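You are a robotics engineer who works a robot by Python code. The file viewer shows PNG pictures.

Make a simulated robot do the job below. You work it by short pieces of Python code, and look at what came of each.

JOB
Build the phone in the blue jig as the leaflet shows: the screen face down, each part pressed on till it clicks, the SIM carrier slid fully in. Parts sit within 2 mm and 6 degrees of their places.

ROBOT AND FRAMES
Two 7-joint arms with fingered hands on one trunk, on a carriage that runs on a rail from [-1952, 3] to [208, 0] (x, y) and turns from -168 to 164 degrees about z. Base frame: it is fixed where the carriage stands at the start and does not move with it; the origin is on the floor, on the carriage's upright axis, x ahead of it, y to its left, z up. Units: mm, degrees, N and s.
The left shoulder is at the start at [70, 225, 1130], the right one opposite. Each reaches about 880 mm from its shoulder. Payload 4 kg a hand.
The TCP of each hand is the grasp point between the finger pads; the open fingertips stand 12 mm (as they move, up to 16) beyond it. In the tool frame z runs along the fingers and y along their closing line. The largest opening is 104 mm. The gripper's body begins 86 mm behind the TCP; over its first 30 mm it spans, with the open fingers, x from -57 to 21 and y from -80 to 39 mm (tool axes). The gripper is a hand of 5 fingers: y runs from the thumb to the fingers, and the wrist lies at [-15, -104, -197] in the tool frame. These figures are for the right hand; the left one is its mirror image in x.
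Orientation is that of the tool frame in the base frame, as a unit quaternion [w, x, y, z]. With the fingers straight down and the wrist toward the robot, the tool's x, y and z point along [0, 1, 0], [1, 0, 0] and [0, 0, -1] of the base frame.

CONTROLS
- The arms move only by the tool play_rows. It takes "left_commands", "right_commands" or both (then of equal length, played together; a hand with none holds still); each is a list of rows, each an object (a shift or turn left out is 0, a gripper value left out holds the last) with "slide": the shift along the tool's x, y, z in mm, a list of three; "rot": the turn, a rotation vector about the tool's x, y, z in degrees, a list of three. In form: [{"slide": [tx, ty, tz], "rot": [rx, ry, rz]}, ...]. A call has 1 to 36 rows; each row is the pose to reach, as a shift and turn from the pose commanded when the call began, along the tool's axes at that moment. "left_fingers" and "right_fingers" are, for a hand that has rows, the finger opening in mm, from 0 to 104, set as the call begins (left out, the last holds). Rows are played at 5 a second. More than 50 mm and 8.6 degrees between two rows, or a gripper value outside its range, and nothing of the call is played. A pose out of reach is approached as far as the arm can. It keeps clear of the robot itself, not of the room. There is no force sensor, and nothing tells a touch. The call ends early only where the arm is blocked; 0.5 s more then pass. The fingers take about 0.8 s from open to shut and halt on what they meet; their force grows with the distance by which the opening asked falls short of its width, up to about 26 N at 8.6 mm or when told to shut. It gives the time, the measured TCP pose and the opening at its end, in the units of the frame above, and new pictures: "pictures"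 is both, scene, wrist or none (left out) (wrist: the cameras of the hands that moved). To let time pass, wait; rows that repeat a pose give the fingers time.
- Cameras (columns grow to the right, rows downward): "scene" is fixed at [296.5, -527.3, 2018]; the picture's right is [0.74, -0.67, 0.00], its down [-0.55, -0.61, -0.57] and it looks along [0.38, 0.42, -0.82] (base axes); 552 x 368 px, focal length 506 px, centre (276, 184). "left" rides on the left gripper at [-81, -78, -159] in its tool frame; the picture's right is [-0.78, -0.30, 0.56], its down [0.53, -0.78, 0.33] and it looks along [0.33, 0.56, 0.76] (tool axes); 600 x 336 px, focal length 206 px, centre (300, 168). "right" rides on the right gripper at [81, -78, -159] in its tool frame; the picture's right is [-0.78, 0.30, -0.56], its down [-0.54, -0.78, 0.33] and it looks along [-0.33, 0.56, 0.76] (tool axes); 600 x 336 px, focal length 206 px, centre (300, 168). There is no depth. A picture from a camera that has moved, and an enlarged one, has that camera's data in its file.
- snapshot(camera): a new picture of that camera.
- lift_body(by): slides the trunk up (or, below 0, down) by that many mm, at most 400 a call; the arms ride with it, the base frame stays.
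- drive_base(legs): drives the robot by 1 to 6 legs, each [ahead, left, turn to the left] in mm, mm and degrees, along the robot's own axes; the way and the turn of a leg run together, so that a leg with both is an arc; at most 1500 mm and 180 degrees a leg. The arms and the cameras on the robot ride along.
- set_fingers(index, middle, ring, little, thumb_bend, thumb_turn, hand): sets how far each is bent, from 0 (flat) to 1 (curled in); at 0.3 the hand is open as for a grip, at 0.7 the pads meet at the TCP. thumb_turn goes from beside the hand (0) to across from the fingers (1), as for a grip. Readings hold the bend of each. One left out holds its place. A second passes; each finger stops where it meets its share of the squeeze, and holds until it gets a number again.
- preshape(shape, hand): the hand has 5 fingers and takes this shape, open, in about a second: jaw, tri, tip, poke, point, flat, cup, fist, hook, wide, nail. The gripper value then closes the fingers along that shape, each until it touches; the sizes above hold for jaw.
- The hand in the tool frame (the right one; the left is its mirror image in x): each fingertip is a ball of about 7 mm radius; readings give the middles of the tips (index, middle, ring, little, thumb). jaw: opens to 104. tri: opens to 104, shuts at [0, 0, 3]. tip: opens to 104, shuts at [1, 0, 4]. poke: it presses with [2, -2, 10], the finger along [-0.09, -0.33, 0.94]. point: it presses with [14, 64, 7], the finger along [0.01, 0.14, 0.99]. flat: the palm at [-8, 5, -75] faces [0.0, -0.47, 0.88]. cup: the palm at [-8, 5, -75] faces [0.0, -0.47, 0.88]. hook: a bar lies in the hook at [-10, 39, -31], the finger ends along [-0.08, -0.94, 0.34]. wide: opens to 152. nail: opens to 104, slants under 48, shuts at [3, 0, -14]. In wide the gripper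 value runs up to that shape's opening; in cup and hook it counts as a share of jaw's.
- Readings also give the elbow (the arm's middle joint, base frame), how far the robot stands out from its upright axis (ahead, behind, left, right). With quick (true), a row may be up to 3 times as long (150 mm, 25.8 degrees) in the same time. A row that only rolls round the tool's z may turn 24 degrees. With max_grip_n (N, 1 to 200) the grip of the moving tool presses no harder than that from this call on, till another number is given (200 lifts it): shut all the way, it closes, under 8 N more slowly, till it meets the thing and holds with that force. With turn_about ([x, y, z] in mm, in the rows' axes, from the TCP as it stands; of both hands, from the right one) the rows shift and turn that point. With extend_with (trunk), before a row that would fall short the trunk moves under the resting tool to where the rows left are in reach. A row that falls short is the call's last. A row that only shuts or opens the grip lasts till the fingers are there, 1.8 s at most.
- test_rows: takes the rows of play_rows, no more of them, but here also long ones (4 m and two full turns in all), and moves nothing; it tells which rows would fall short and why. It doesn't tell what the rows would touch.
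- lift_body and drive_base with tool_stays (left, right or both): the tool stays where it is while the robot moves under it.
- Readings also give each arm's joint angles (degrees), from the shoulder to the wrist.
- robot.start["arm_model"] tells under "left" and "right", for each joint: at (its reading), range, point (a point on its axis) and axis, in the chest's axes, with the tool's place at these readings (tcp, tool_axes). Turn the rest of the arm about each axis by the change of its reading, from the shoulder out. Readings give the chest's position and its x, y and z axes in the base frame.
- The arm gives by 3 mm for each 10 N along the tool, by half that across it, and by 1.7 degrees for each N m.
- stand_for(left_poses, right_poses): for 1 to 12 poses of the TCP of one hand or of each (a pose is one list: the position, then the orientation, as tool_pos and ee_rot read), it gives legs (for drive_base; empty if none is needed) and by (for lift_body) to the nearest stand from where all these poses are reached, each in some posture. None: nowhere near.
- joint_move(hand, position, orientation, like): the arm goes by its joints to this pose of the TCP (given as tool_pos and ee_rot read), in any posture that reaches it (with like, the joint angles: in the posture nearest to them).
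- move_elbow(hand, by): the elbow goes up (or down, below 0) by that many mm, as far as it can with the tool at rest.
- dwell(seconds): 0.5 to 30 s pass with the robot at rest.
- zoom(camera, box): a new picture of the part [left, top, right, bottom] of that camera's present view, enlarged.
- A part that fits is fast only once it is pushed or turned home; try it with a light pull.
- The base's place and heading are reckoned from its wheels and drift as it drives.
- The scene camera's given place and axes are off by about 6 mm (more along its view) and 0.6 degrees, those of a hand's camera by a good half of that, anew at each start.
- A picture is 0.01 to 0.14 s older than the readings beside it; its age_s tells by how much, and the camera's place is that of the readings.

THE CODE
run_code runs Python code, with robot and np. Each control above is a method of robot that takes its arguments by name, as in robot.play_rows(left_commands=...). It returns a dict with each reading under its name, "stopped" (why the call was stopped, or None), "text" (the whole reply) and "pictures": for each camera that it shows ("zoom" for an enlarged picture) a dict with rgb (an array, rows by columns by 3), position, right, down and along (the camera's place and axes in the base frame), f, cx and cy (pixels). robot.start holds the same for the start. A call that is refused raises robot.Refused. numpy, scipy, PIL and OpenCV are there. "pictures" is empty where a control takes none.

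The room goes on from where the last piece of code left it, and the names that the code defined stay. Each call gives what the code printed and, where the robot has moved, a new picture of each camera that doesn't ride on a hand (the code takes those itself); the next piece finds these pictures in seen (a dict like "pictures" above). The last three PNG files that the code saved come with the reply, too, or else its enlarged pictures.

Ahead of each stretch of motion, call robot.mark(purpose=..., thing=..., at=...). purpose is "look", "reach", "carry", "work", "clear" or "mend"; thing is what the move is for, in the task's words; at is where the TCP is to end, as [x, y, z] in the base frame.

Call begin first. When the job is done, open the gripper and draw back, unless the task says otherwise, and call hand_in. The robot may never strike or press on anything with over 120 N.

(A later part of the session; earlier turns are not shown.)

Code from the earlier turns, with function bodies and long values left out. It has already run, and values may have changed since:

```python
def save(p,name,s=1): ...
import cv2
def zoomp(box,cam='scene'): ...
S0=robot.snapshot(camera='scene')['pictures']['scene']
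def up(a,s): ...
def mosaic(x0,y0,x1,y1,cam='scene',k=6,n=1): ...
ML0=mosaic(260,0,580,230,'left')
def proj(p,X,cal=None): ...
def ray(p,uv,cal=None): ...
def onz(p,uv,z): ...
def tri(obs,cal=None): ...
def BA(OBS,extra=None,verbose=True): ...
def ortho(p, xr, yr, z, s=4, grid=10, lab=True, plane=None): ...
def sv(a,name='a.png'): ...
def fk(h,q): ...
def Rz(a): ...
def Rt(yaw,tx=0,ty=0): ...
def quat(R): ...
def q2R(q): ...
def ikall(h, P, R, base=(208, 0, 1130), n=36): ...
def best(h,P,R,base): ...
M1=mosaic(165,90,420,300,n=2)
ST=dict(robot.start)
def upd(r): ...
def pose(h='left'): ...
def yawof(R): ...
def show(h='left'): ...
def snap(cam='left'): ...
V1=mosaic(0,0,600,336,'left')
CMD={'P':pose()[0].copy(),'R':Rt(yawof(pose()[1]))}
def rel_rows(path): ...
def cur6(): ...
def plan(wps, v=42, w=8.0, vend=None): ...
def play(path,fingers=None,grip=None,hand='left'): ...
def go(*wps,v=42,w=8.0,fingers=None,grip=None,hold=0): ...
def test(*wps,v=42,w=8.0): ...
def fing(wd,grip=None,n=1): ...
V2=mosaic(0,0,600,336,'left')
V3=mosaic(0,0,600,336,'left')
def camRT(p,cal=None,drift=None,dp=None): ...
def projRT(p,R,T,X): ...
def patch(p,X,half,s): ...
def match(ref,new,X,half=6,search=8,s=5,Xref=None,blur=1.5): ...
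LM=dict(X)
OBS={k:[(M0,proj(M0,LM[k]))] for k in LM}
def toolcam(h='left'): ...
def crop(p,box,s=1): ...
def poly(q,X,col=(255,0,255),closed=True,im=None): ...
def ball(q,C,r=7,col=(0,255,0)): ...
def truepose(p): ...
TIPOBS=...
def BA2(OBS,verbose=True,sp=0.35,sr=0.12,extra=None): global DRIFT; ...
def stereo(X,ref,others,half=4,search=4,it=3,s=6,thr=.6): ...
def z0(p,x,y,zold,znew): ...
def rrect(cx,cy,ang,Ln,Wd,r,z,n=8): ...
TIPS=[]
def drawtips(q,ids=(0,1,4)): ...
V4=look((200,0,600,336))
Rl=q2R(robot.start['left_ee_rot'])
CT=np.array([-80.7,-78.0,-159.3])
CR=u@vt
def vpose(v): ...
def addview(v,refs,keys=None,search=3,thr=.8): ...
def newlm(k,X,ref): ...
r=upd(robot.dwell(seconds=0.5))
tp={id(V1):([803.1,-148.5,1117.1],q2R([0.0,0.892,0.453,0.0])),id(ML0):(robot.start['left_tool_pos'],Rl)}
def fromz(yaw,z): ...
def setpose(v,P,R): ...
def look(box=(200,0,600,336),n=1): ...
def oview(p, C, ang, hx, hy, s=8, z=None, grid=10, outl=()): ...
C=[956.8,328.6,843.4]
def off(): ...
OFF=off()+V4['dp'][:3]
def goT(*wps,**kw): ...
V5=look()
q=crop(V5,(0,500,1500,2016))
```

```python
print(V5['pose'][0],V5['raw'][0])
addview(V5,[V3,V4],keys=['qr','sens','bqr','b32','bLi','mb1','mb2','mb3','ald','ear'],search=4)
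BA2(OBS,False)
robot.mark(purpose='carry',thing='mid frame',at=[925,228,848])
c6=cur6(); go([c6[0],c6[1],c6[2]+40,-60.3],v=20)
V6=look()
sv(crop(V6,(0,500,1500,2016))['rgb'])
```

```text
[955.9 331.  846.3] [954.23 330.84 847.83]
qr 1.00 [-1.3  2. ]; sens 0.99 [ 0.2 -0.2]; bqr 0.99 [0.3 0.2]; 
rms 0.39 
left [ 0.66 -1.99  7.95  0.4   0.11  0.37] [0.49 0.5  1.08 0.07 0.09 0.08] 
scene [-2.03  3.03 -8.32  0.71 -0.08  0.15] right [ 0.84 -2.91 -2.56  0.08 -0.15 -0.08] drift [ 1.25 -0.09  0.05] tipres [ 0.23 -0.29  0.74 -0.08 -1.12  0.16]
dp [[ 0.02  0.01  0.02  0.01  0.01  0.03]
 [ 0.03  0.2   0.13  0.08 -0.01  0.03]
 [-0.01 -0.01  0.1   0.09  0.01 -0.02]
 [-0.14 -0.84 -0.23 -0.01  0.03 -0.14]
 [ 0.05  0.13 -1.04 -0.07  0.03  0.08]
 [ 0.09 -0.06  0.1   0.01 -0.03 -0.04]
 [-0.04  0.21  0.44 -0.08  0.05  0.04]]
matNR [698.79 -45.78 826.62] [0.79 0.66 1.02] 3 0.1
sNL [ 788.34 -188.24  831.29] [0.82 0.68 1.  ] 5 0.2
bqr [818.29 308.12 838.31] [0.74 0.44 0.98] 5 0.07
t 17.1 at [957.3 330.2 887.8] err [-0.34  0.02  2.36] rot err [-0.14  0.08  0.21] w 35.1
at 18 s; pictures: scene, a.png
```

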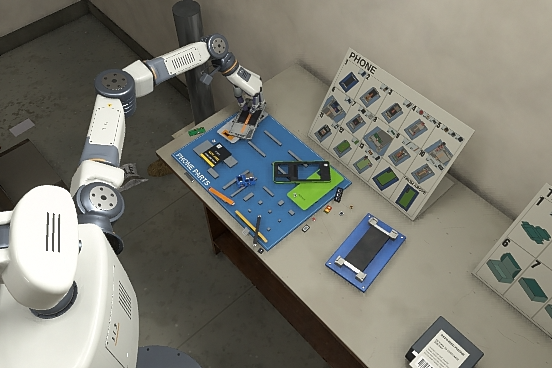

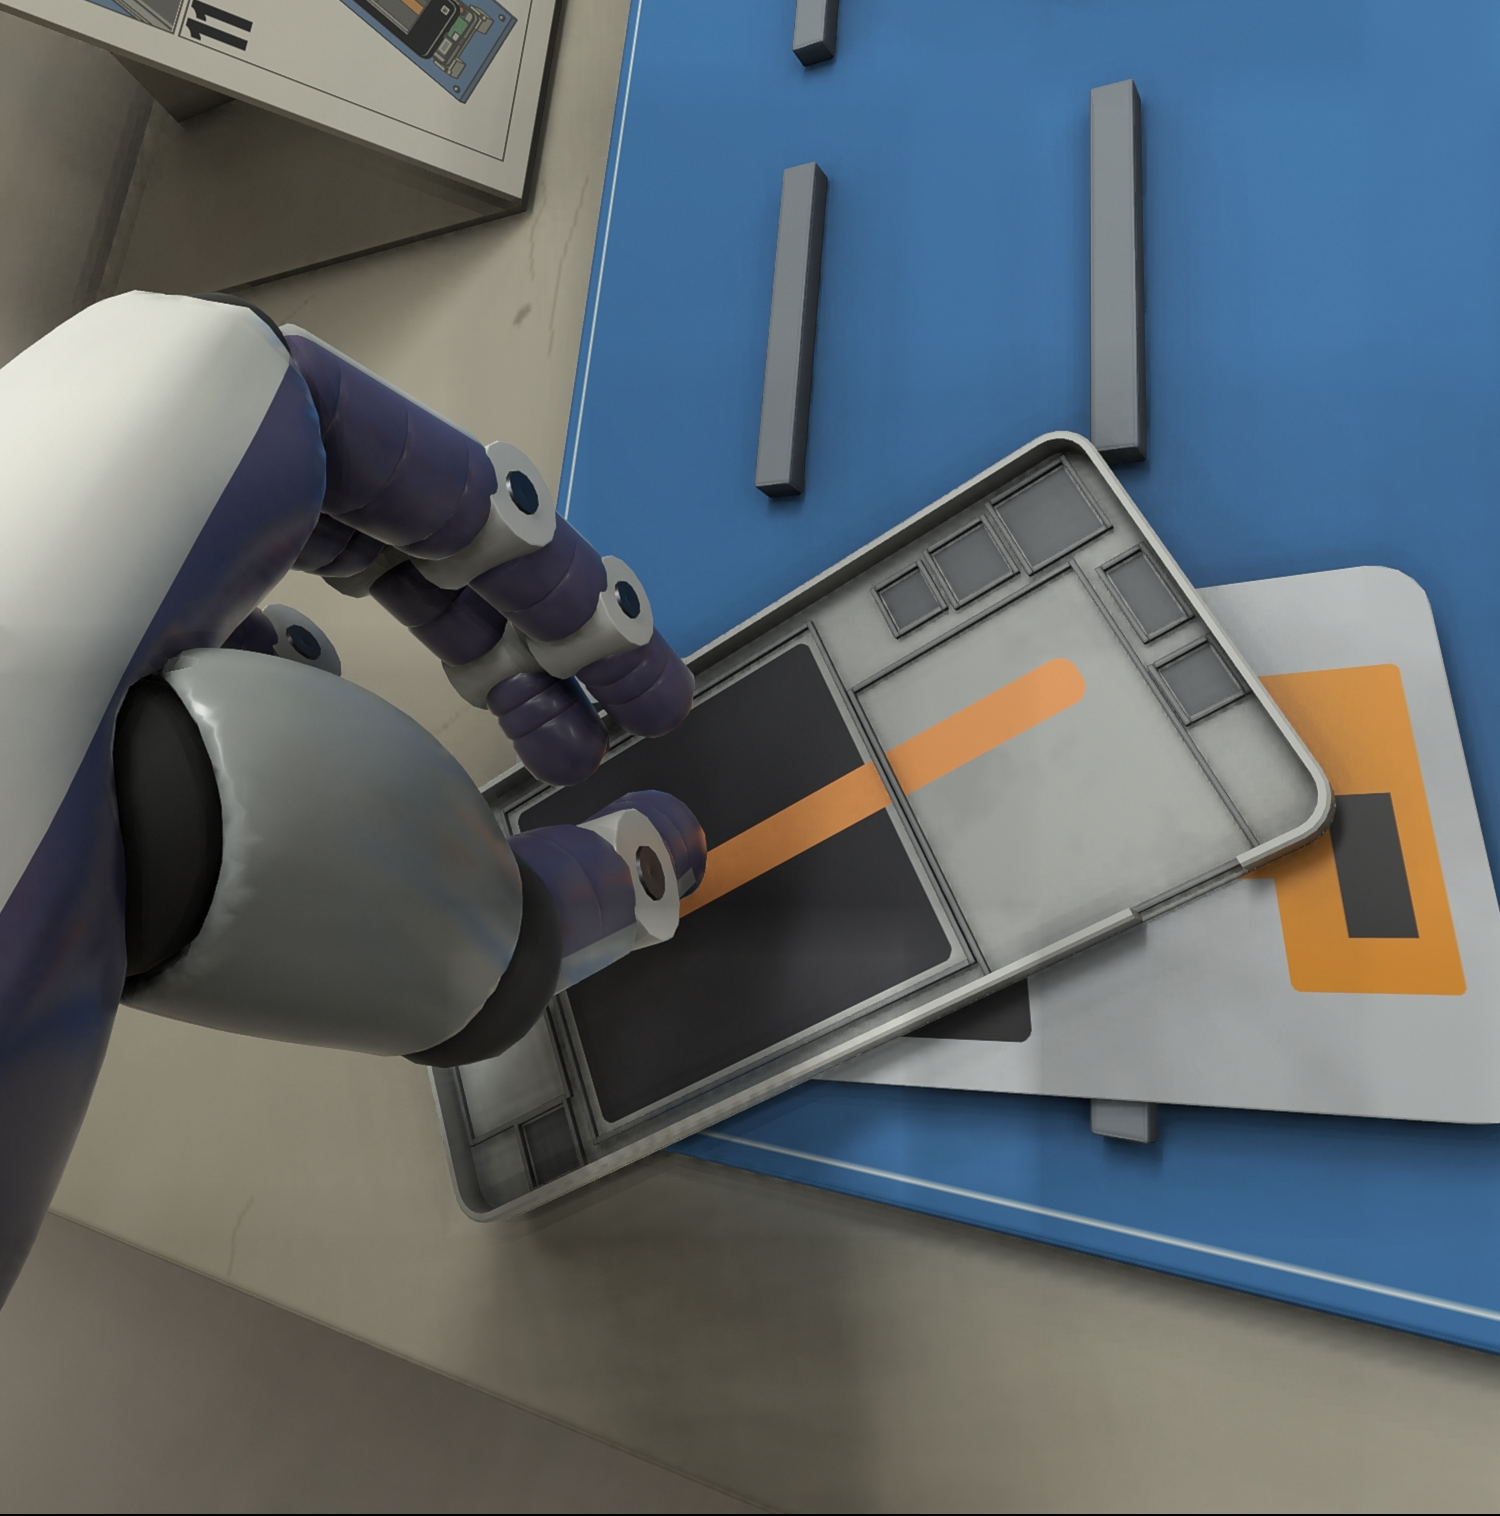

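```python
sv(np.hstack([crop(V5,(400,930,720,1200),3)['rgb'],crop(V5,(560,1420,880,1690),3)['rgb']]))
q=crop(V6,(350,1000,850,1500),2); sv(q['rgb'].copy(),'b.png'); drawtips(q); sv(np.hstack([crop(V6,(350,1000,850,1500),2)['rgb'],q['rgb']]),'b.png'); show()
print(r['text'][:50]); p=snap(); 
```

```text
t 17.1 left [957.3 330.2 887.8] yaw -60.09 z-axis [-0.0014, -0.0024, -1.0] w 35.1 tri 
 q [54.1, 90.4, -64.6, 53.9, 131.6, -66.1, -70.9] elbow [602.2, 401.5, 1127.8] chest [198.1, -0.1, 1130.0] 
 tips [[-7.7, 25.3, 4.0], [8.1, 25.9, 4.6], [24.8, -6.6, -56.9], [36.4, -7.6, -61.9], [0.5, -24.1, 3.1]]
t: 9.9
left_tool_pos: [955.1, 326.4, 874.7]
left_e
at 18 s; pictures: a.png, b.png
```

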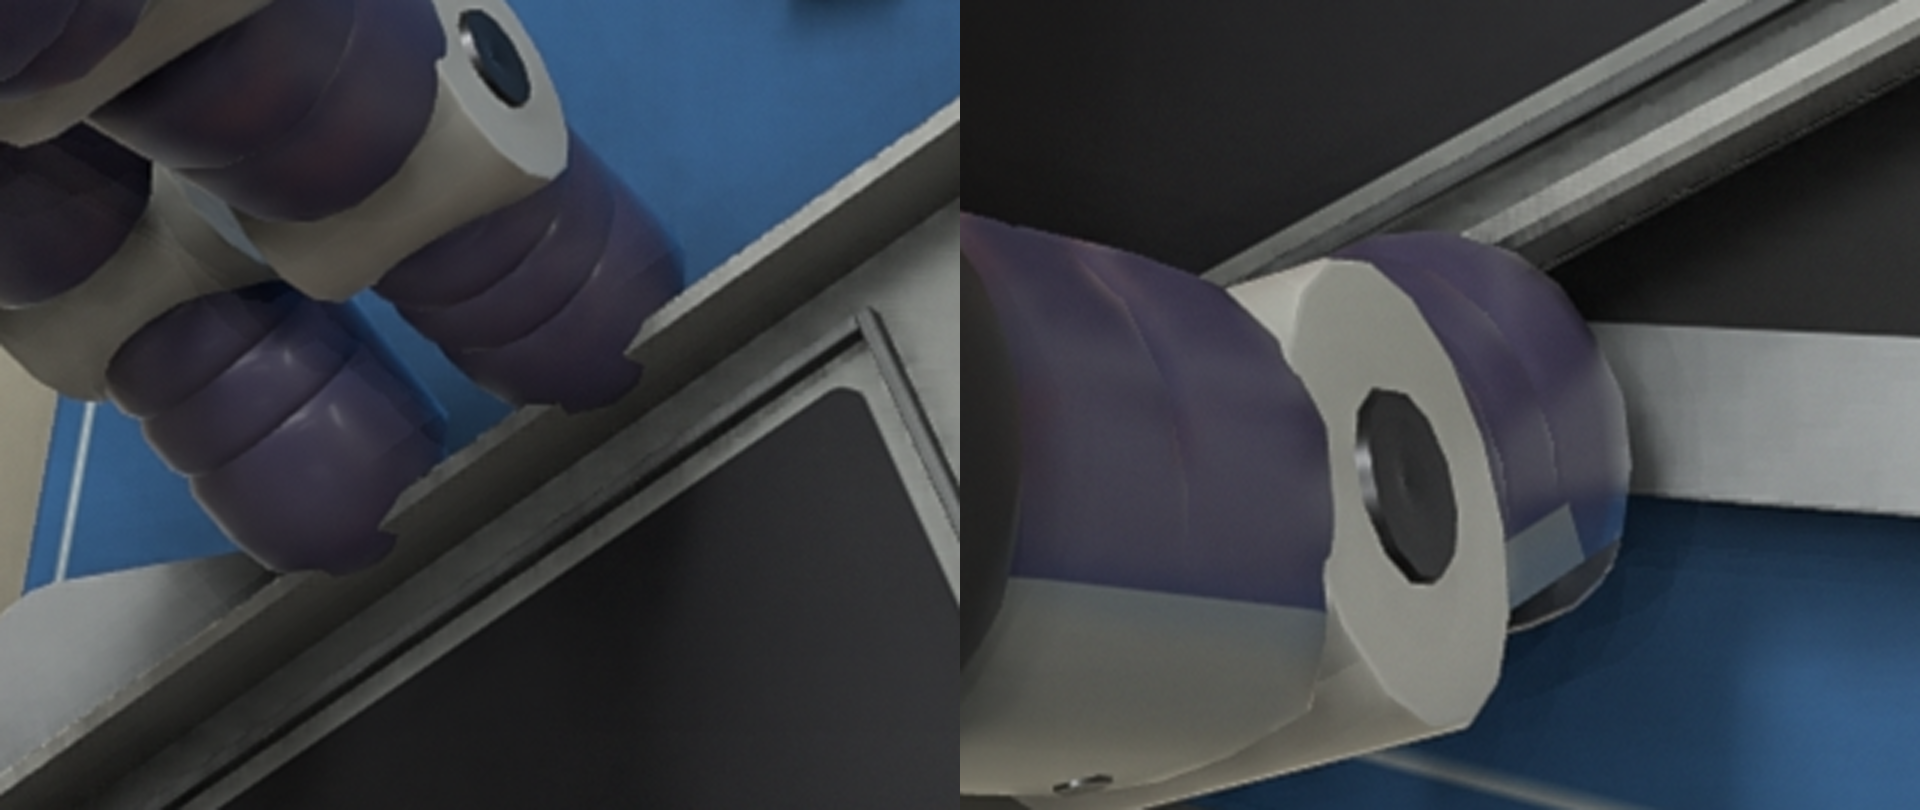

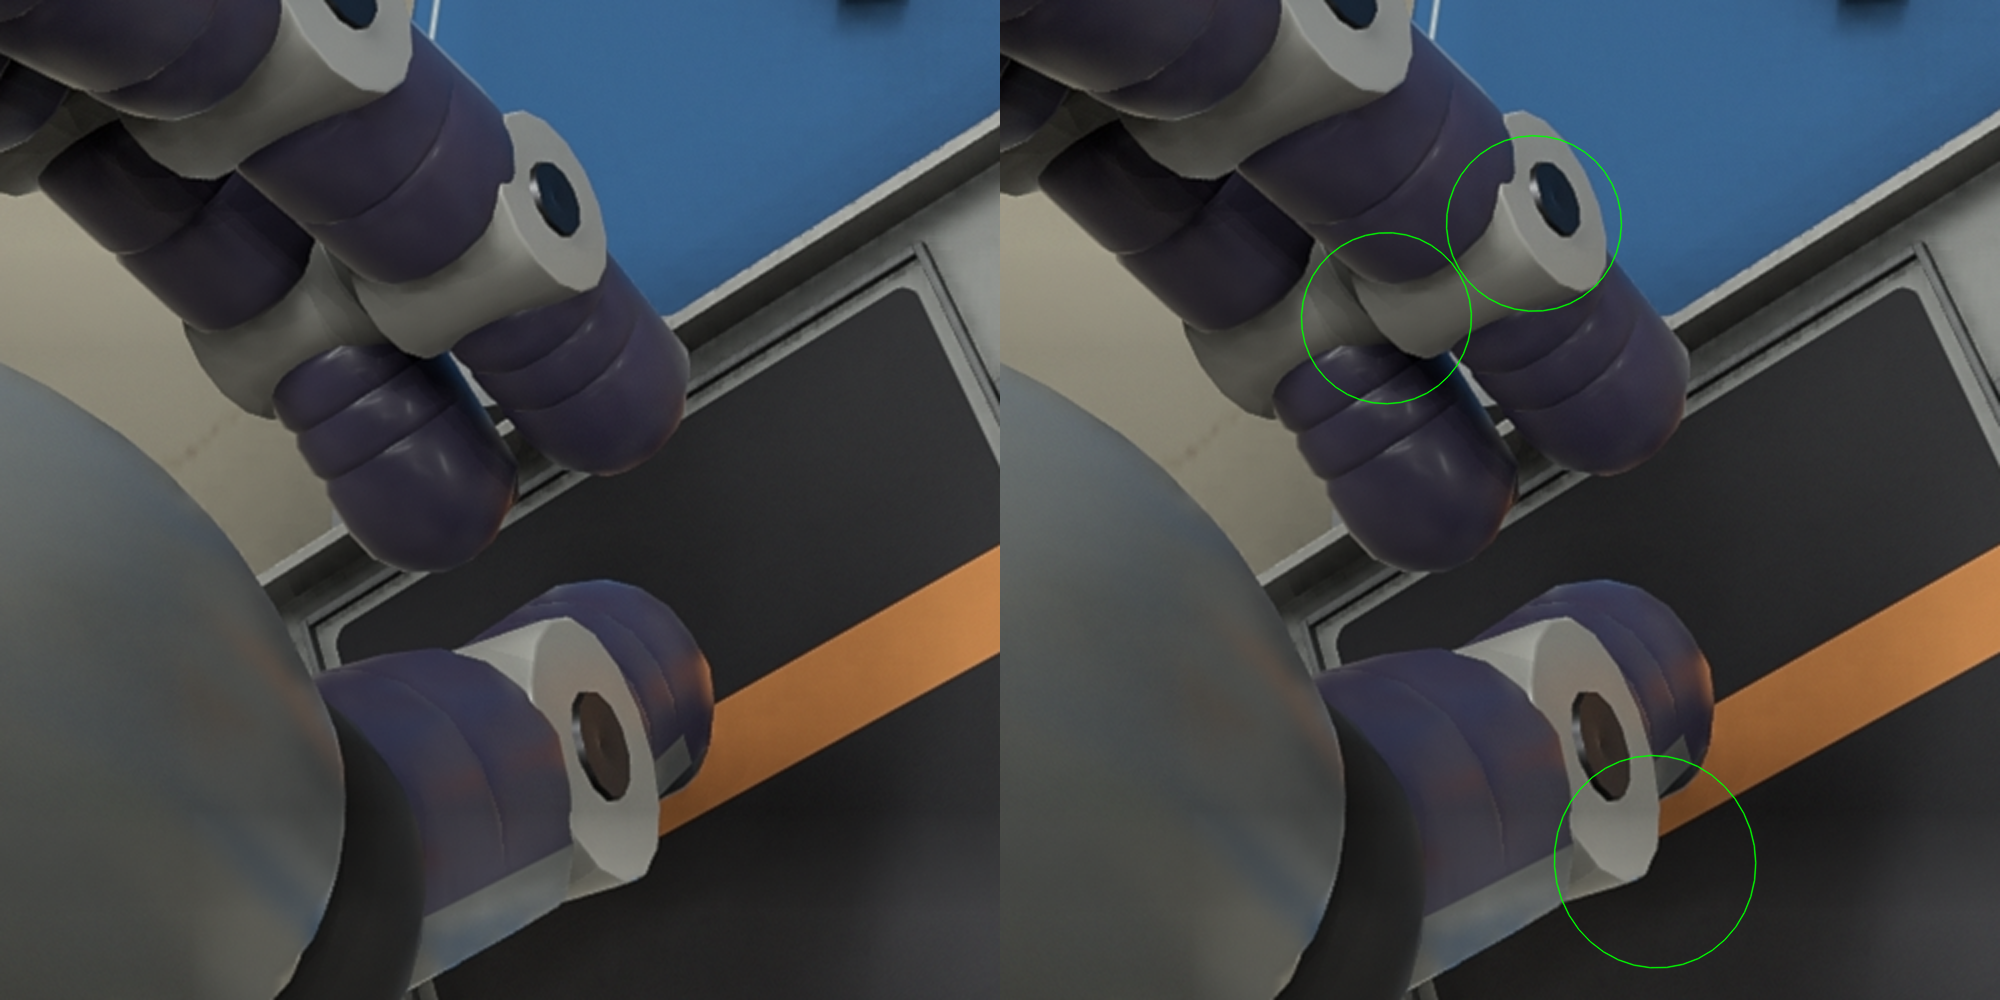

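```python
def scn(X,h=30,n=2):
    uv=proj(S0,np.array(X,float)); u,v=int(uv[0]),int(uv[1]); return mosaic(max(u-h,0),max(v-h,0),u+h,v+h,'scene',n=n)
V6=look(); S6=scn([950,330,860],45)
addview(V6,[V3,V4],keys=['qr','sens','bqr','b32','bLi','mb1','mb2','mb3','ald','ear'],search=4); BA2(OBS,False)
P,R=truepose(V6); tips=np.array([[-7.5,7,4],[9,7,4],[0,-8,3]])
q=crop(S6,(120,60,420,360),3); q2=crop(V6,(400,1050,850,1500),2)
for t in tips: ball(q,P+R@t); ball(q2,P+R@t)
sv(np.hstack([q['rgb'],q2['rgb']])); sv(crop(S6,(0,0,540,540),2)['rgb'],'b.png')
```

```text
qr 1.00 [ 0.4 -2.4]; sens 0.99 [-0.5 -0.6]; bqr 1.00 [-0.6 -0.8]; b32 0.99 [-0.7 -0.8]; mb1 1.00 [-0.8 -1.6]; mb2 1.00 [-0.7 -1.6]; mb3 0.99 [-0.7 -1.4]; 
rms 0.40 
left [ 0.68 -2.05  8.    0.38  0.1   0.38] [0.48 0.49 1.08 0.07 0.08 0.08] 
scene [-2.09  3.14 -7.71  0.72 -0.09  0.15] right [ 0.71 -3.03 -2.52  0.09 -0.16 -0.08] drift [ 1.35 -0.17  0.05] tipres [ 0.23 -0.3   0.74 -0.09 -1.08  0.19]
dp [[ 0.02  0.01  0.02  0.02  0.01  0.03]
 [ 0.04  0.22  0.11  0.08 -0.01  0.04]
 [-0.01 -0.01  0.13  0.08 -0.01 -0.01]
 [-0.17 -0.86 -0.17 -0.03  0.04 -0.14]
 [-0.03  0.02 -0.89 -0.09  0.04  0.08]
 [-0.   -0.17  0.26 -0.01 -0.02 -0.04]
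 [-0.12  0.1   0.64 -0.1   0.07  0.03]
 [ 0.3   0.34 -0.33  0.11 -0.04 -0.  ]]
matNR [698.81 -45.71 826.86] [0.79 0.66 1.02] 3 0.1
sNL [ 788.33 -188.08  831.49] [0.82 0.68 0.99] 5 0.21
bqr [818.24 308.01 838.56] [0.73 0.44 0.98] 6 0.08
at 18 s; pictures: a.png, b.png
```

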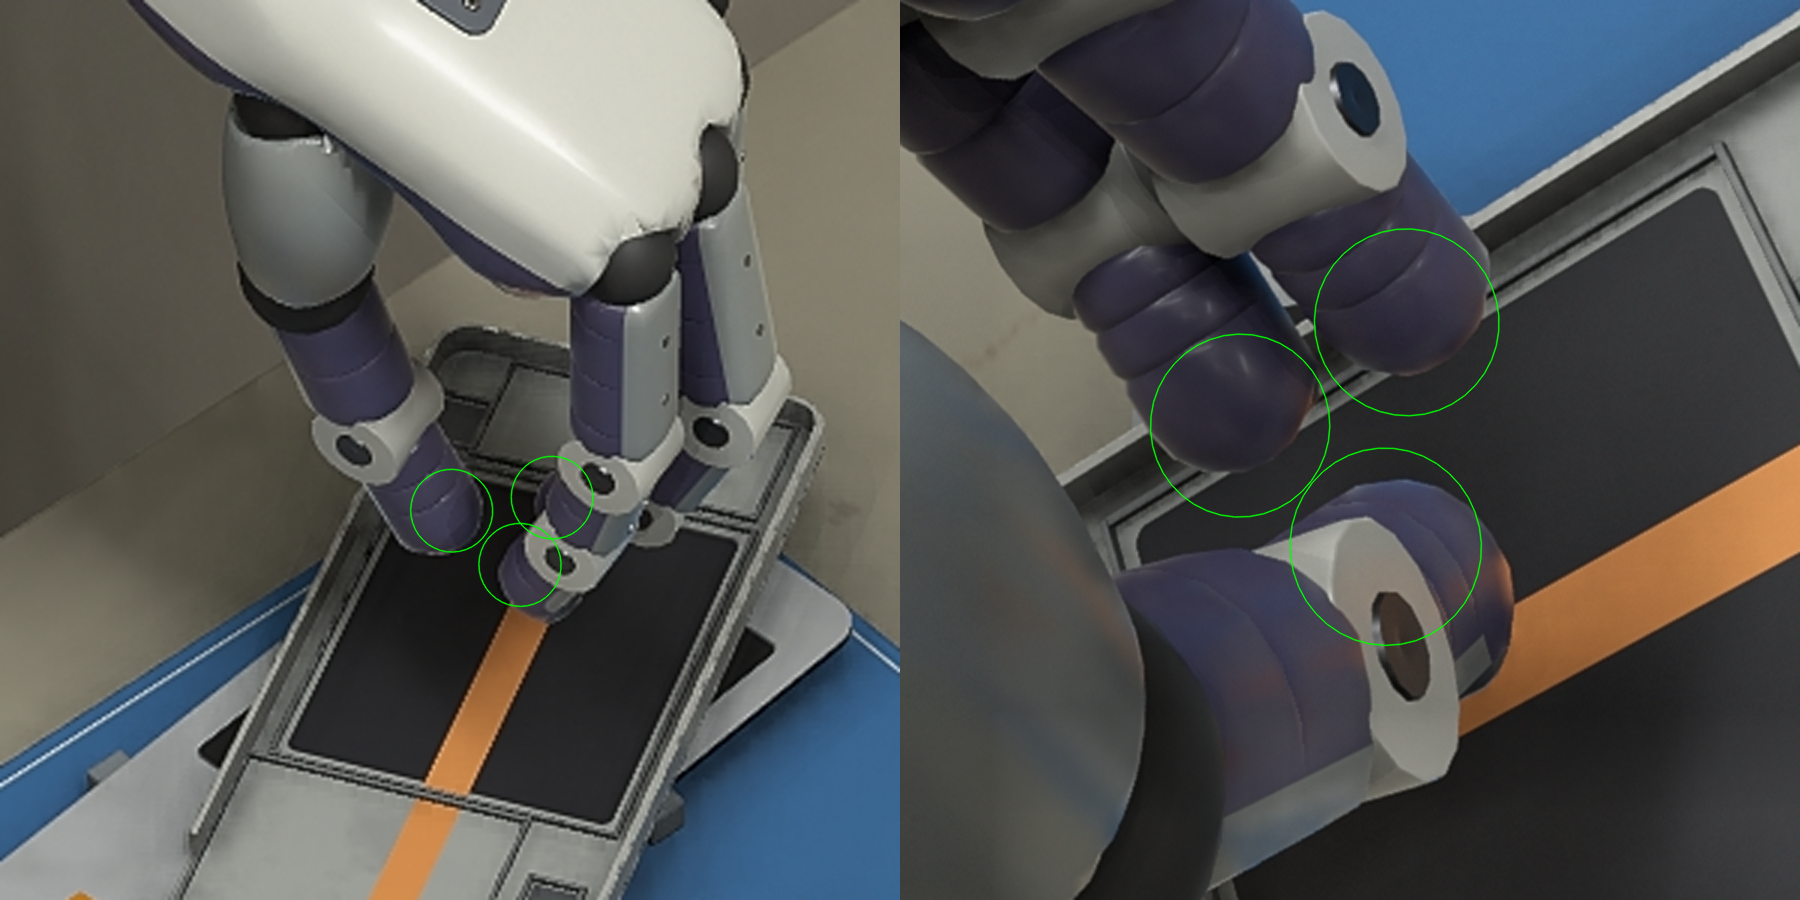

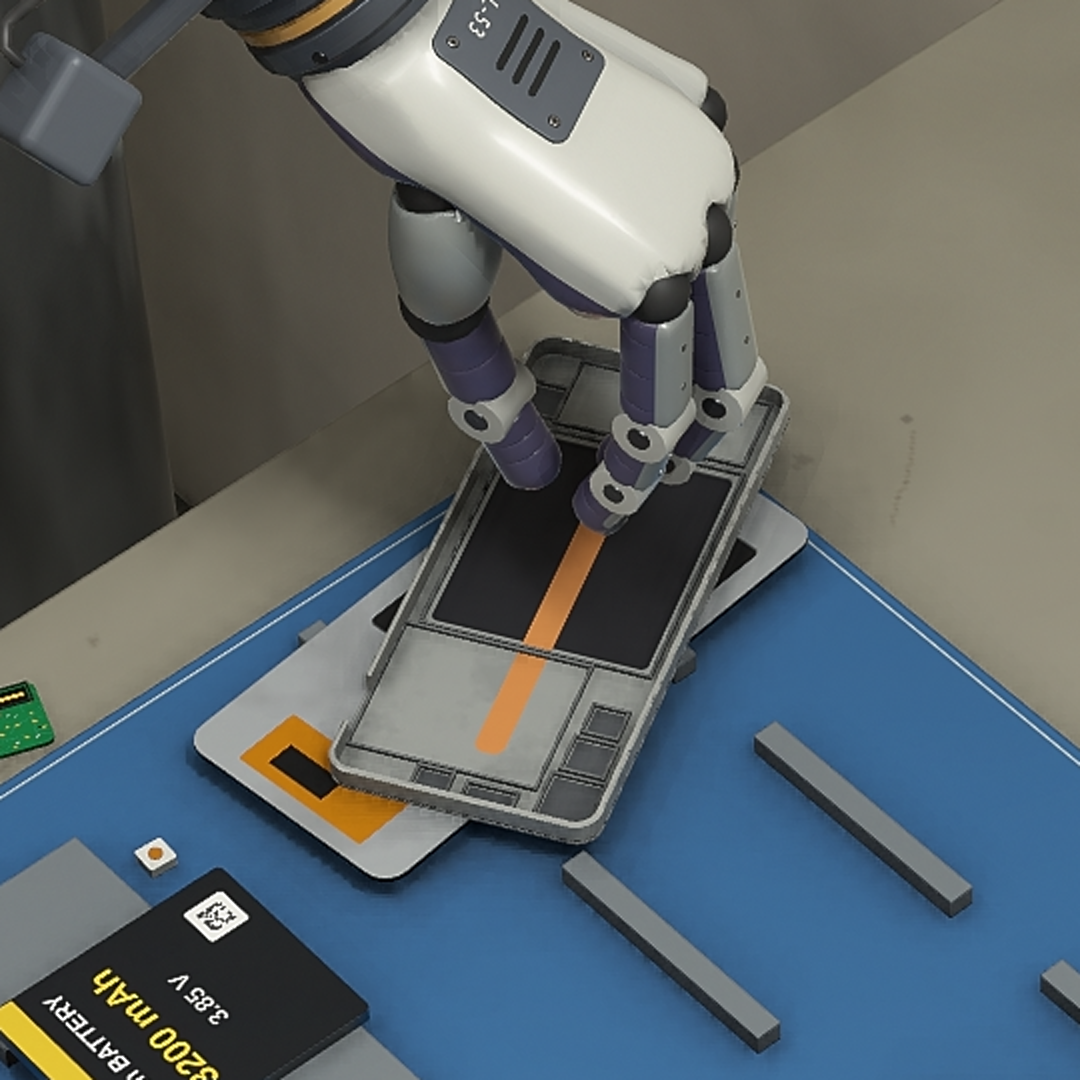

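```python
for nm,a1,a2 in(('index',(538,583),(500,290)),('thumb',(440,512),(510,585))):
    Xw,e=tri([(q,a1),(q2,a2)]); print(nm,R.T@(Xw-P),e)
a=stereo(LM['or1']+[0,0,0],V4,[V6]) 
a=stereo(LM['or2'],V6,[S6]); b=stereo(LM['or1'],V6,[S6])
C=[956.8,329,843.7]
sv(np.hstack([oview(v,C,210,100,70,5,z=zz,outl=[rrect(C[0],C[1],209.7,163,74,7,C[2])]) for v,zz in ((S6,836.3),(V6,836.3))]))
```

```text
index [-7.32 10.56  6.83] 0.6573992897155754
thumb [  0.56 -10.55   5.16] 0.30374419966304084
no match [0.0]
[906.31 300.39 837.43] err 0.11 [0.97]
no match [0.32]
at 18 s; pictures: a.png
```

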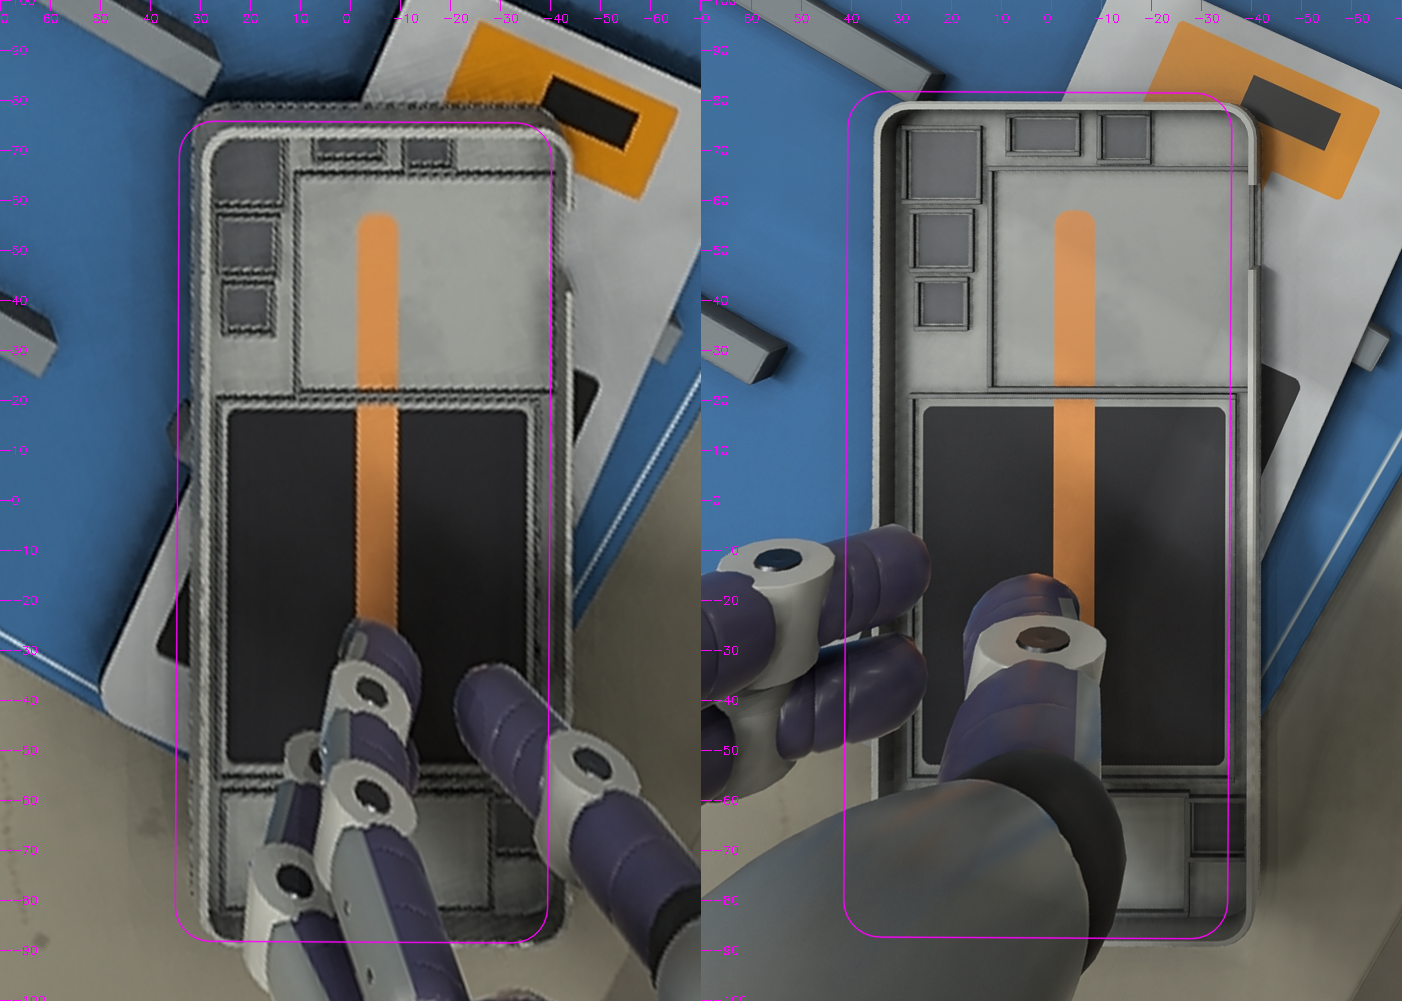

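```python
robot.mark(purpose='mend',thing='mid frame',at=[970,343,845])
G=np.array([956.8,329,0])+Rz(210)@np.array([-18,-5.5,0]); print(G)
OFF=np.array([-0.9,0,2.0])
goT([G[0],G[1],866,-60,-2.5],v=8,fingers=87,grip=5,hold=1); show()
goT([G[0],G[1],844.7,-60,-2.5],v=11)
V7=look(); addview(V7,[V3,V4,V5,V6],keys=['qr','sens','bqr','b32','bLi','mb1','mb2','mb3','ald','ear'],search=4); BA2(OBS,False); print(truepose(V7)[0])
S7=scn([960,335,845],30)
q=crop(V7,(200,700,1400,1900)); drawtips(q); sv(q['rgb']); q=crop(S7,(0,0,360,360),3); sv(q['rgb'],'b.png')
```

```text
[969.64 342.76   0.  ]
t 19.6 at [968.4 342.5 864.8] err [-2.14 -0.26  0.8 ] rot err [-0.01  0.07 -0.21] w 88.6
t 19.6 left [968.4 342.5 864.8] yaw -60.20 z-axis [0.0205, -0.038, -0.9991] w 88.6 tri 
 q [52.3, 86.4, -65.3, 44.8, 137.0, -67.2, -78.5] elbow [617.5, 393.2, 1112.1] chest [198.2, -0.0, 1130.0] 
 tips [[-8.2, 51.1, 4.2], [7.2, 51.1, 4.0], [25.5, -6.6, -55.3], [36.4, -7.6, -61.9], [0.1, -52.0, 2.8]]
t 20.9 at [969.5 344.8 841.9] err [-1.04  2.04 -0.8 ] rot err [-0.01  0.07  0.02] w 88.6
qr 1.00 [-1.5  2.2]; sens 1.00 [-1.   0.2]; bqr 0.99 [-0.9  0.2]; 
rms 0.41 
left [ 0.71 -2.02  8.11  0.38  0.1   0.36] [0.49 0.49 1.09 0.07 0.08 0.08] 
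scene [-1.7   2.98 -7.69  0.72 -0.1   0.14] right [ 0.71 -3.14 -2.36  0.09 -0.16 -0.09] drift [ 1.28 -0.34  0.06] tipres [ 0.21 -0.35  0.7  -0.14 -1.14  0.28]
dp [[ 0.06  0.22  0.11  0.09 -0.01  0.04]
 [-0.01 -0.02  0.14  0.09  0.01 -0.02]
 [-0.2  -0.85 -0.2  -0.02  0.04 -0.14]
 [-0.13  0.07 -0.92 -0.07  0.05  0.09]
 [-0.13 -0.1   0.23  0.01 -0.01 -0.03]
 [-0.26  0.17  0.61 -0.08  0.08  0.04]
 [ 0.18  0.41 -0.35  0.13 -0.02  0.01]
 [ 0.78 -0.22  0.06 -0.11 -0.05 -0.03]]
matNR [698.87 -45.8  826.71] [0.8  0.65 1.01] 3 0.1
sNL [ 788.46 -188.15  831.32] [0.82 0.67 0.98] 5 0.21
bqr [818.16 308.   838.44] [0.74 0.44 0.97] 7 0.08
[970.28 344.58 841.96]
at 21 s; pictures: scene, a.png, b.png
```

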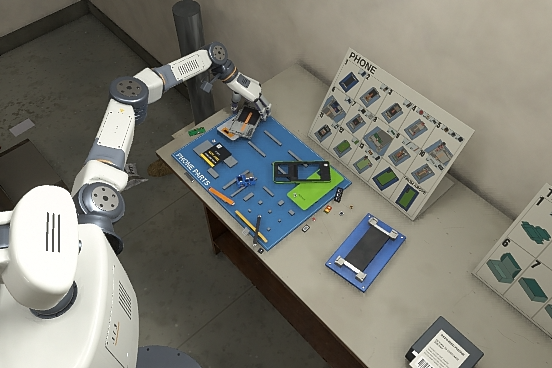

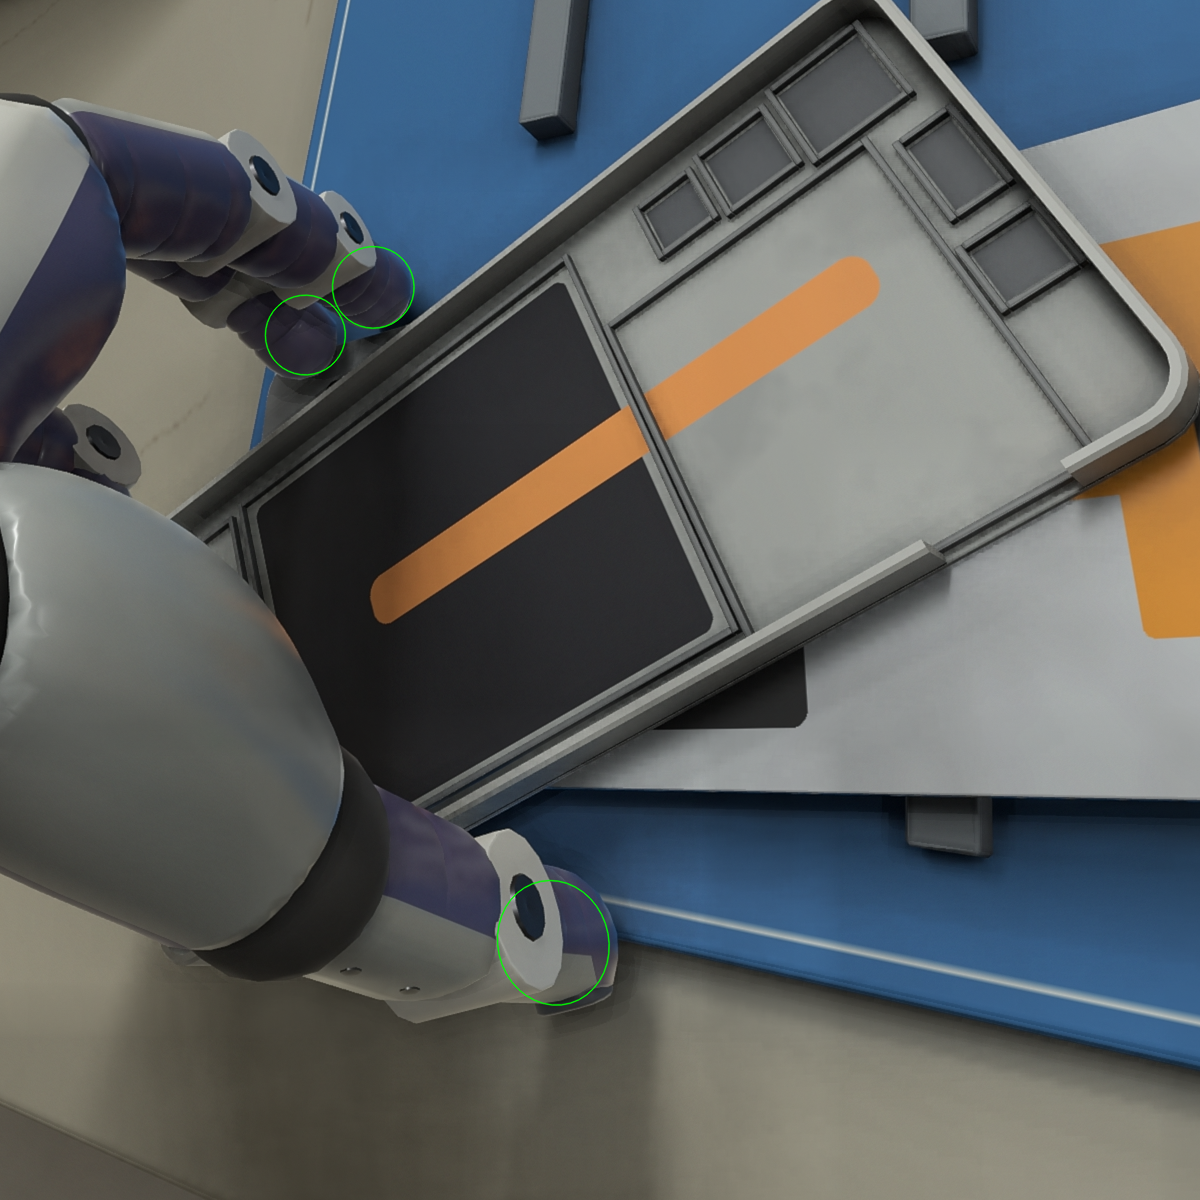

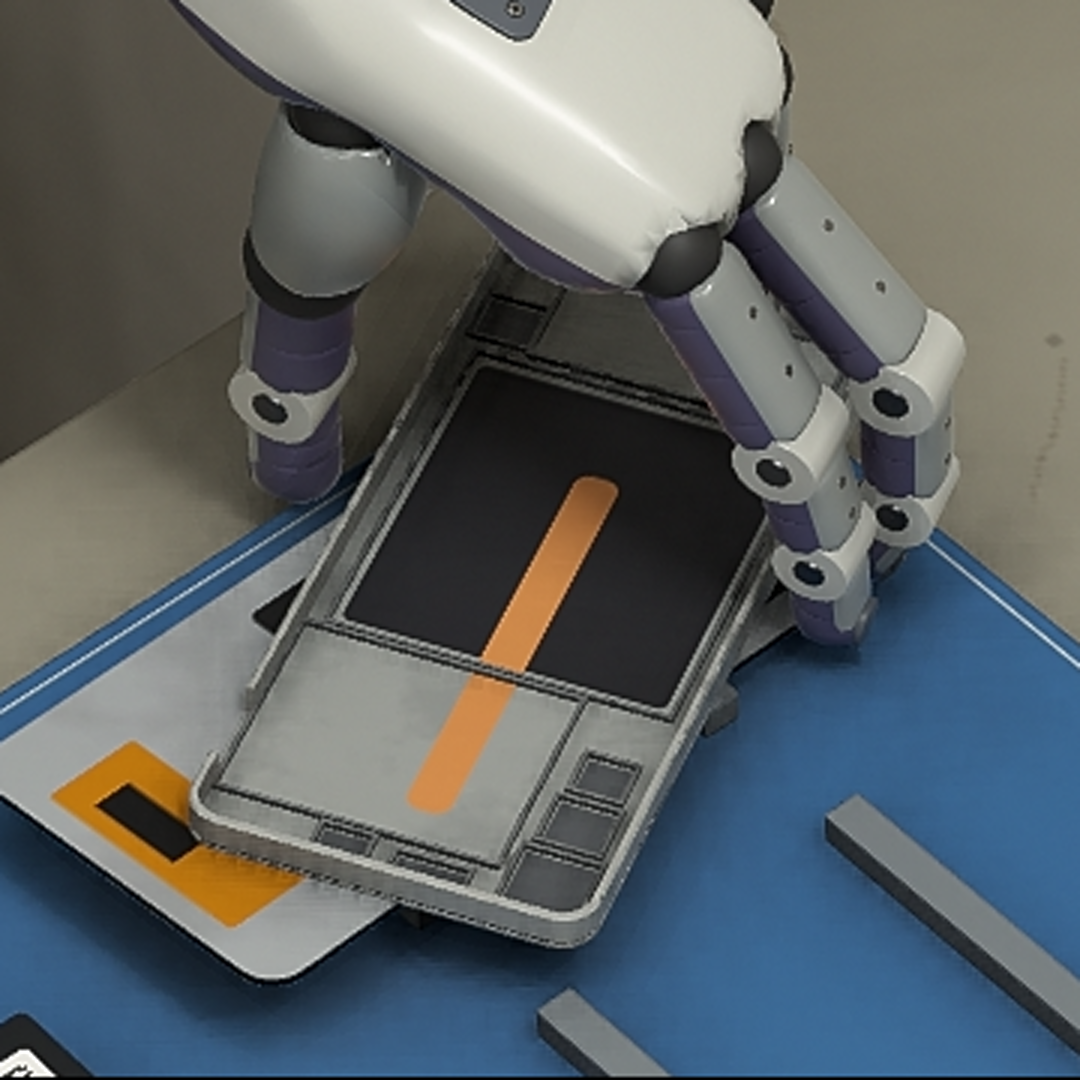

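```python
def nudge(d,dyaw=0,v=10,**kw):
    c=cur6(); c[:3]+=d; c[3]+=dyaw; return go(list(c),v=v,**kw)
nudge([0,-1.0,3.0])
V7=look(); addview(V7,[V3,V4,V5,V6],keys=['qr','sens','bqr'],search=4); BA2(OBS,False); print(truepose(V7)[0])
S7=scn([960,335,845],30)
q=crop(V7,(200,700,1400,1900)); drawtips(q); sv(q['rgb']); q=crop(S7,(0,0,360,360),3); sv(q['rgb'],'b.png')
```

```text
t 21.4 at [969.7 342.5 845.3] err [-0.84  0.74 -0.4 ] rot err [-0.01  0.07  0.02] w 88.1
qr 1.00 [-0.5 -0.5]; sens 0.99 [-0.7 -0.8]; bqr 0.99 [-0.7 -0.9]; 
rms 0.43 
left [ 0.71 -2.    8.15  0.38  0.09  0.35] [0.49 0.49 1.09 0.07 0.08 0.08] 
scene [-1.6   2.88 -7.22  0.71 -0.11  0.14] right [ 0.61 -3.29 -2.35  0.09 -0.16 -0.1 ] drift [ 1.36 -0.42  0.06] tipres [ 0.24 -0.37  0.72 -0.15 -1.13  0.31]
dp [[-0.01 -0.02  0.14  0.09  0.02 -0.02]
 [-0.23 -0.86 -0.18 -0.02  0.05 -0.13]
 [-0.21 -0.02 -0.9  -0.07  0.07  0.09]
 [-0.23 -0.19  0.28  0.01  0.   -0.02]
 [-0.37  0.07  0.67 -0.08  0.09  0.05]
 [ 0.07  0.31 -0.33  0.12 -0.01  0.01]
 [ 0.65 -0.34  0.1  -0.11 -0.04 -0.03]
 [ 0.49  0.54 -0.11 -0.03 -0.07 -0.03]]
matNR [698.89 -45.78 826.88] [0.8  0.65 1.01] 3 0.1
sNL [ 788.47 -188.05  831.47] [0.82 0.67 0.99] 5 0.22
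bqr [818.1  307.9  838.62] [0.74 0.44 0.97] 8 0.08
[970.19 343.04 845.19]
at 21 s; pictures: scene, a.png, b.png
```

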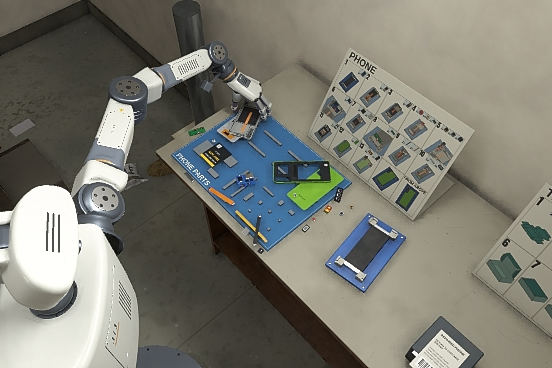

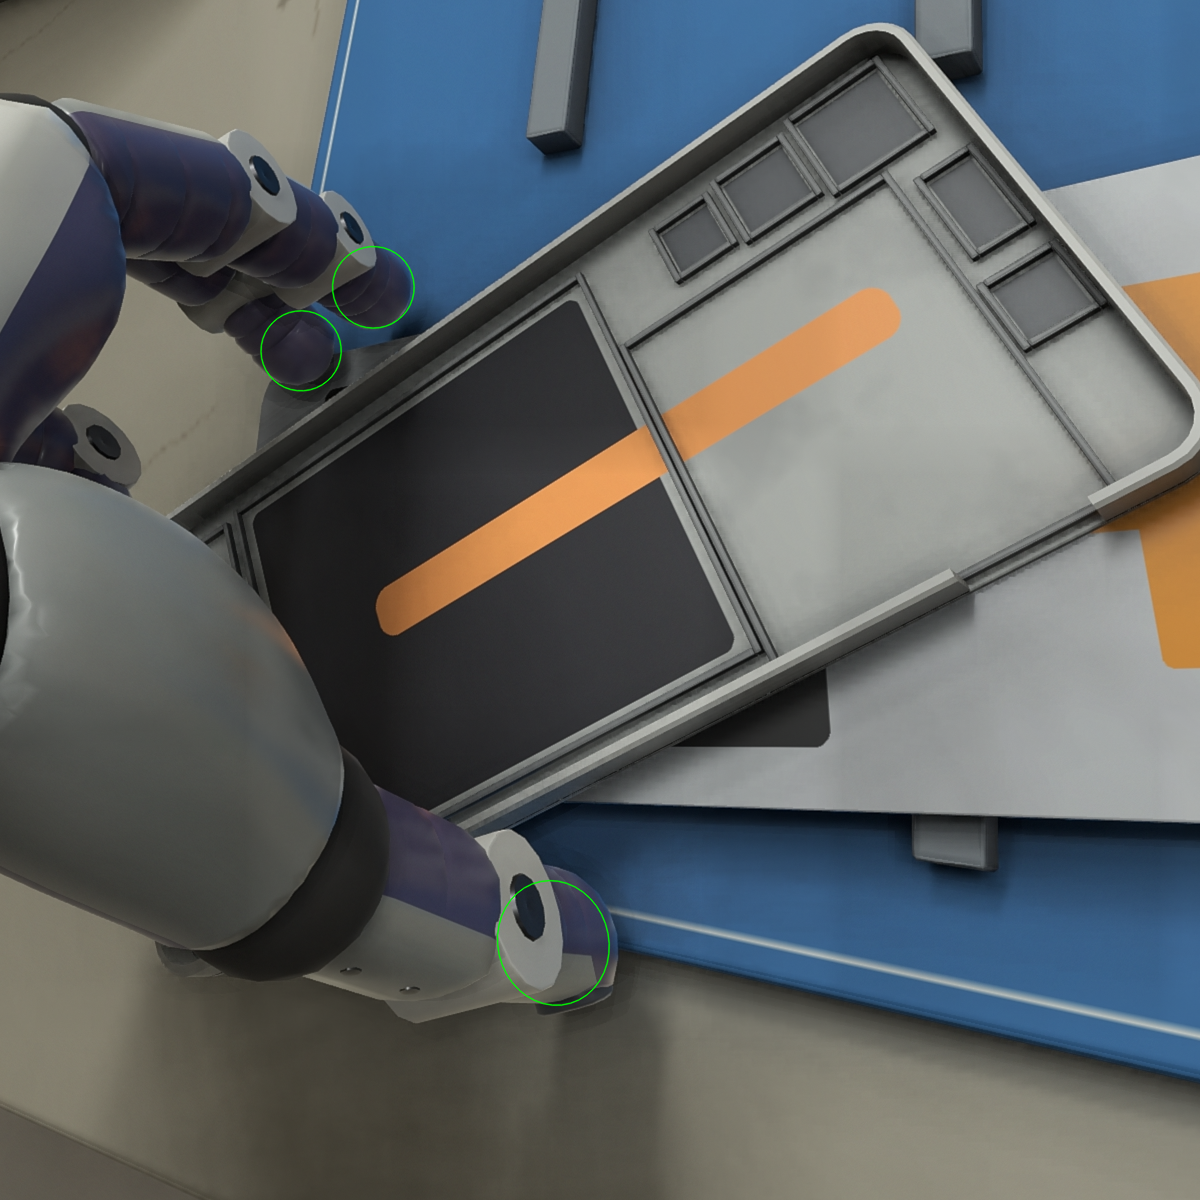

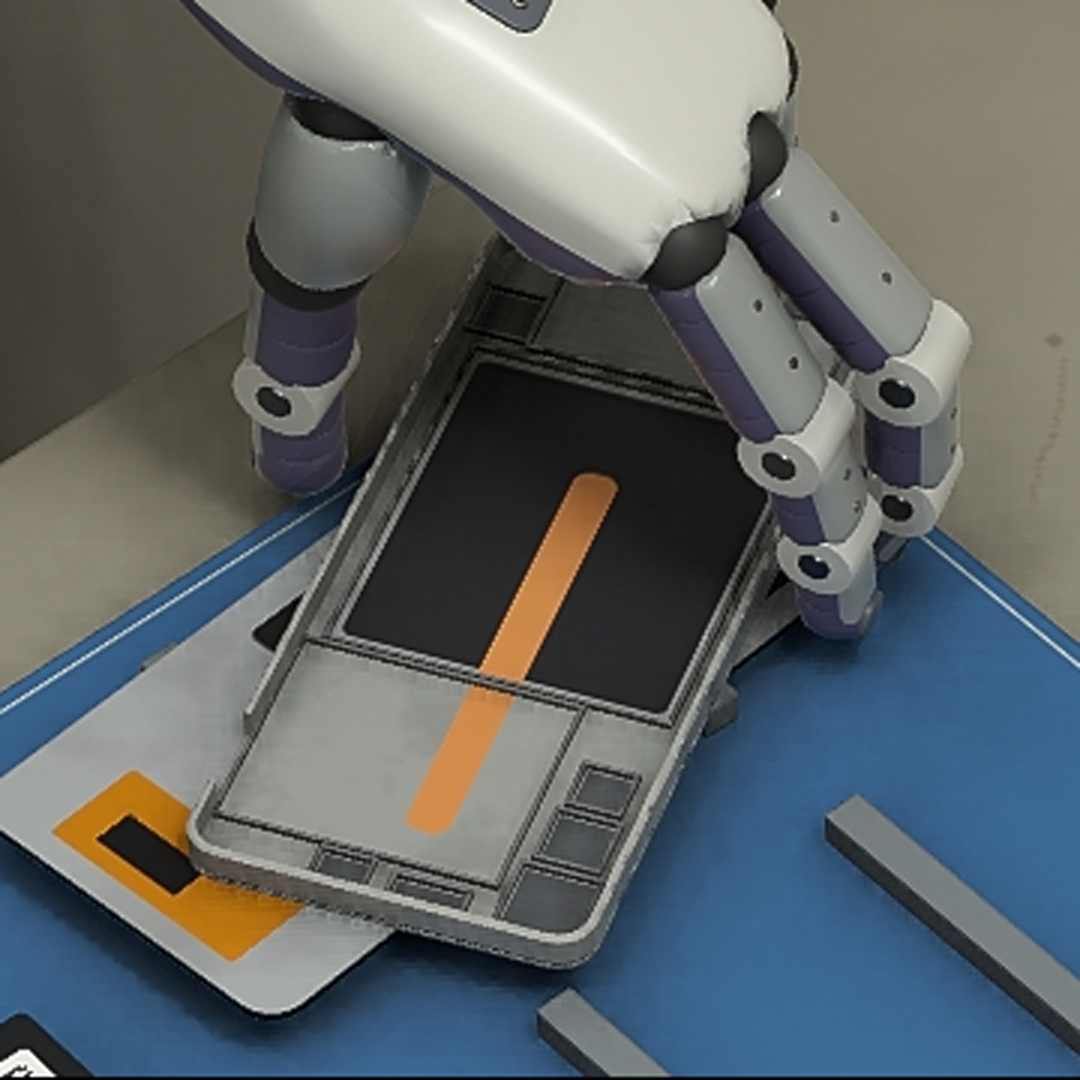

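```python
q=crop(V7,(200,700,1400,1900))
Sq=crop(S7,(0,0,360,360),3)
pp=[]
for a1,a2 in (((876,290),(425,830)),((385,630),(598,476)),((826,745),(254,637)),((1166,665),(53,832))):
    Xw=stereo(onz(q,a1,840),V7,[S7],half=4,search=6); pp.append(Xw)
P,R=truepose(V7); print([ (P+R@t).round(1).tolist() for t in V7['tips'][[0,1,4]]])
```

```text
[906.23 302.49 839.47] err 0.21 [0.98]
[980.45 350.88 836.72] err 0.21 [0.99]
[911.62 360.57 838.25] err 0.16 [0.99]
[875.96 348.78 839.58] err 0.13 [0.98]
[[988.7, 294.6, 843.2], [1002.4, 305.2, 843.3], [944.4, 388.0, 840.1]]
at 21 s; pictures: none, as the robot has not moved
```

```python
fing(0,5,n=2)
V8=look((220,100,480,336)); sv(V8['rgb'],'b.png')
robot.mark(purpose='carry',thing='mid frame',at=[925,228,848])
nudge([0,0,24],v=8)
V9=look((220,100,480,336)); sv(V9['rgb']); show()
```

```text
w 72.6 [[-8.9, 39.5, 4.1], [8.9, 39.0, 2.4], [25.4, -7.7, -59.1], [36.0, -8.1, -64.6], [0.7, -45.7, 2.6]] [-0.84  0.74 -0.1 ]
t 24.4 at [970.5 340.7 870.3] err [-0.04 -1.06  0.6 ] rot err [-0.01  0.07  0.02] w 70.2
t 24.4 left [970.5 340.7 870.3] yaw -59.98 z-axis [0.0205, -0.038, -0.9991] w 70.2 tri 
 q [52.3, 86.7, -64.0, 45.5, 135.8, -67.5, -77.5] elbow [614.5, 391.4, 1116.0] chest [198.2, -0.1, 1130.0] 
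 tips [[-8.5, 39.1, 3.5], [8.9, 38.8, 4.2], [25.4, -5.0, -64.6], [35.7, -5.8, -68.7], [0.7, -45.7, 2.6]]
at 24 s; pictures: scene, b.png, a.png
```

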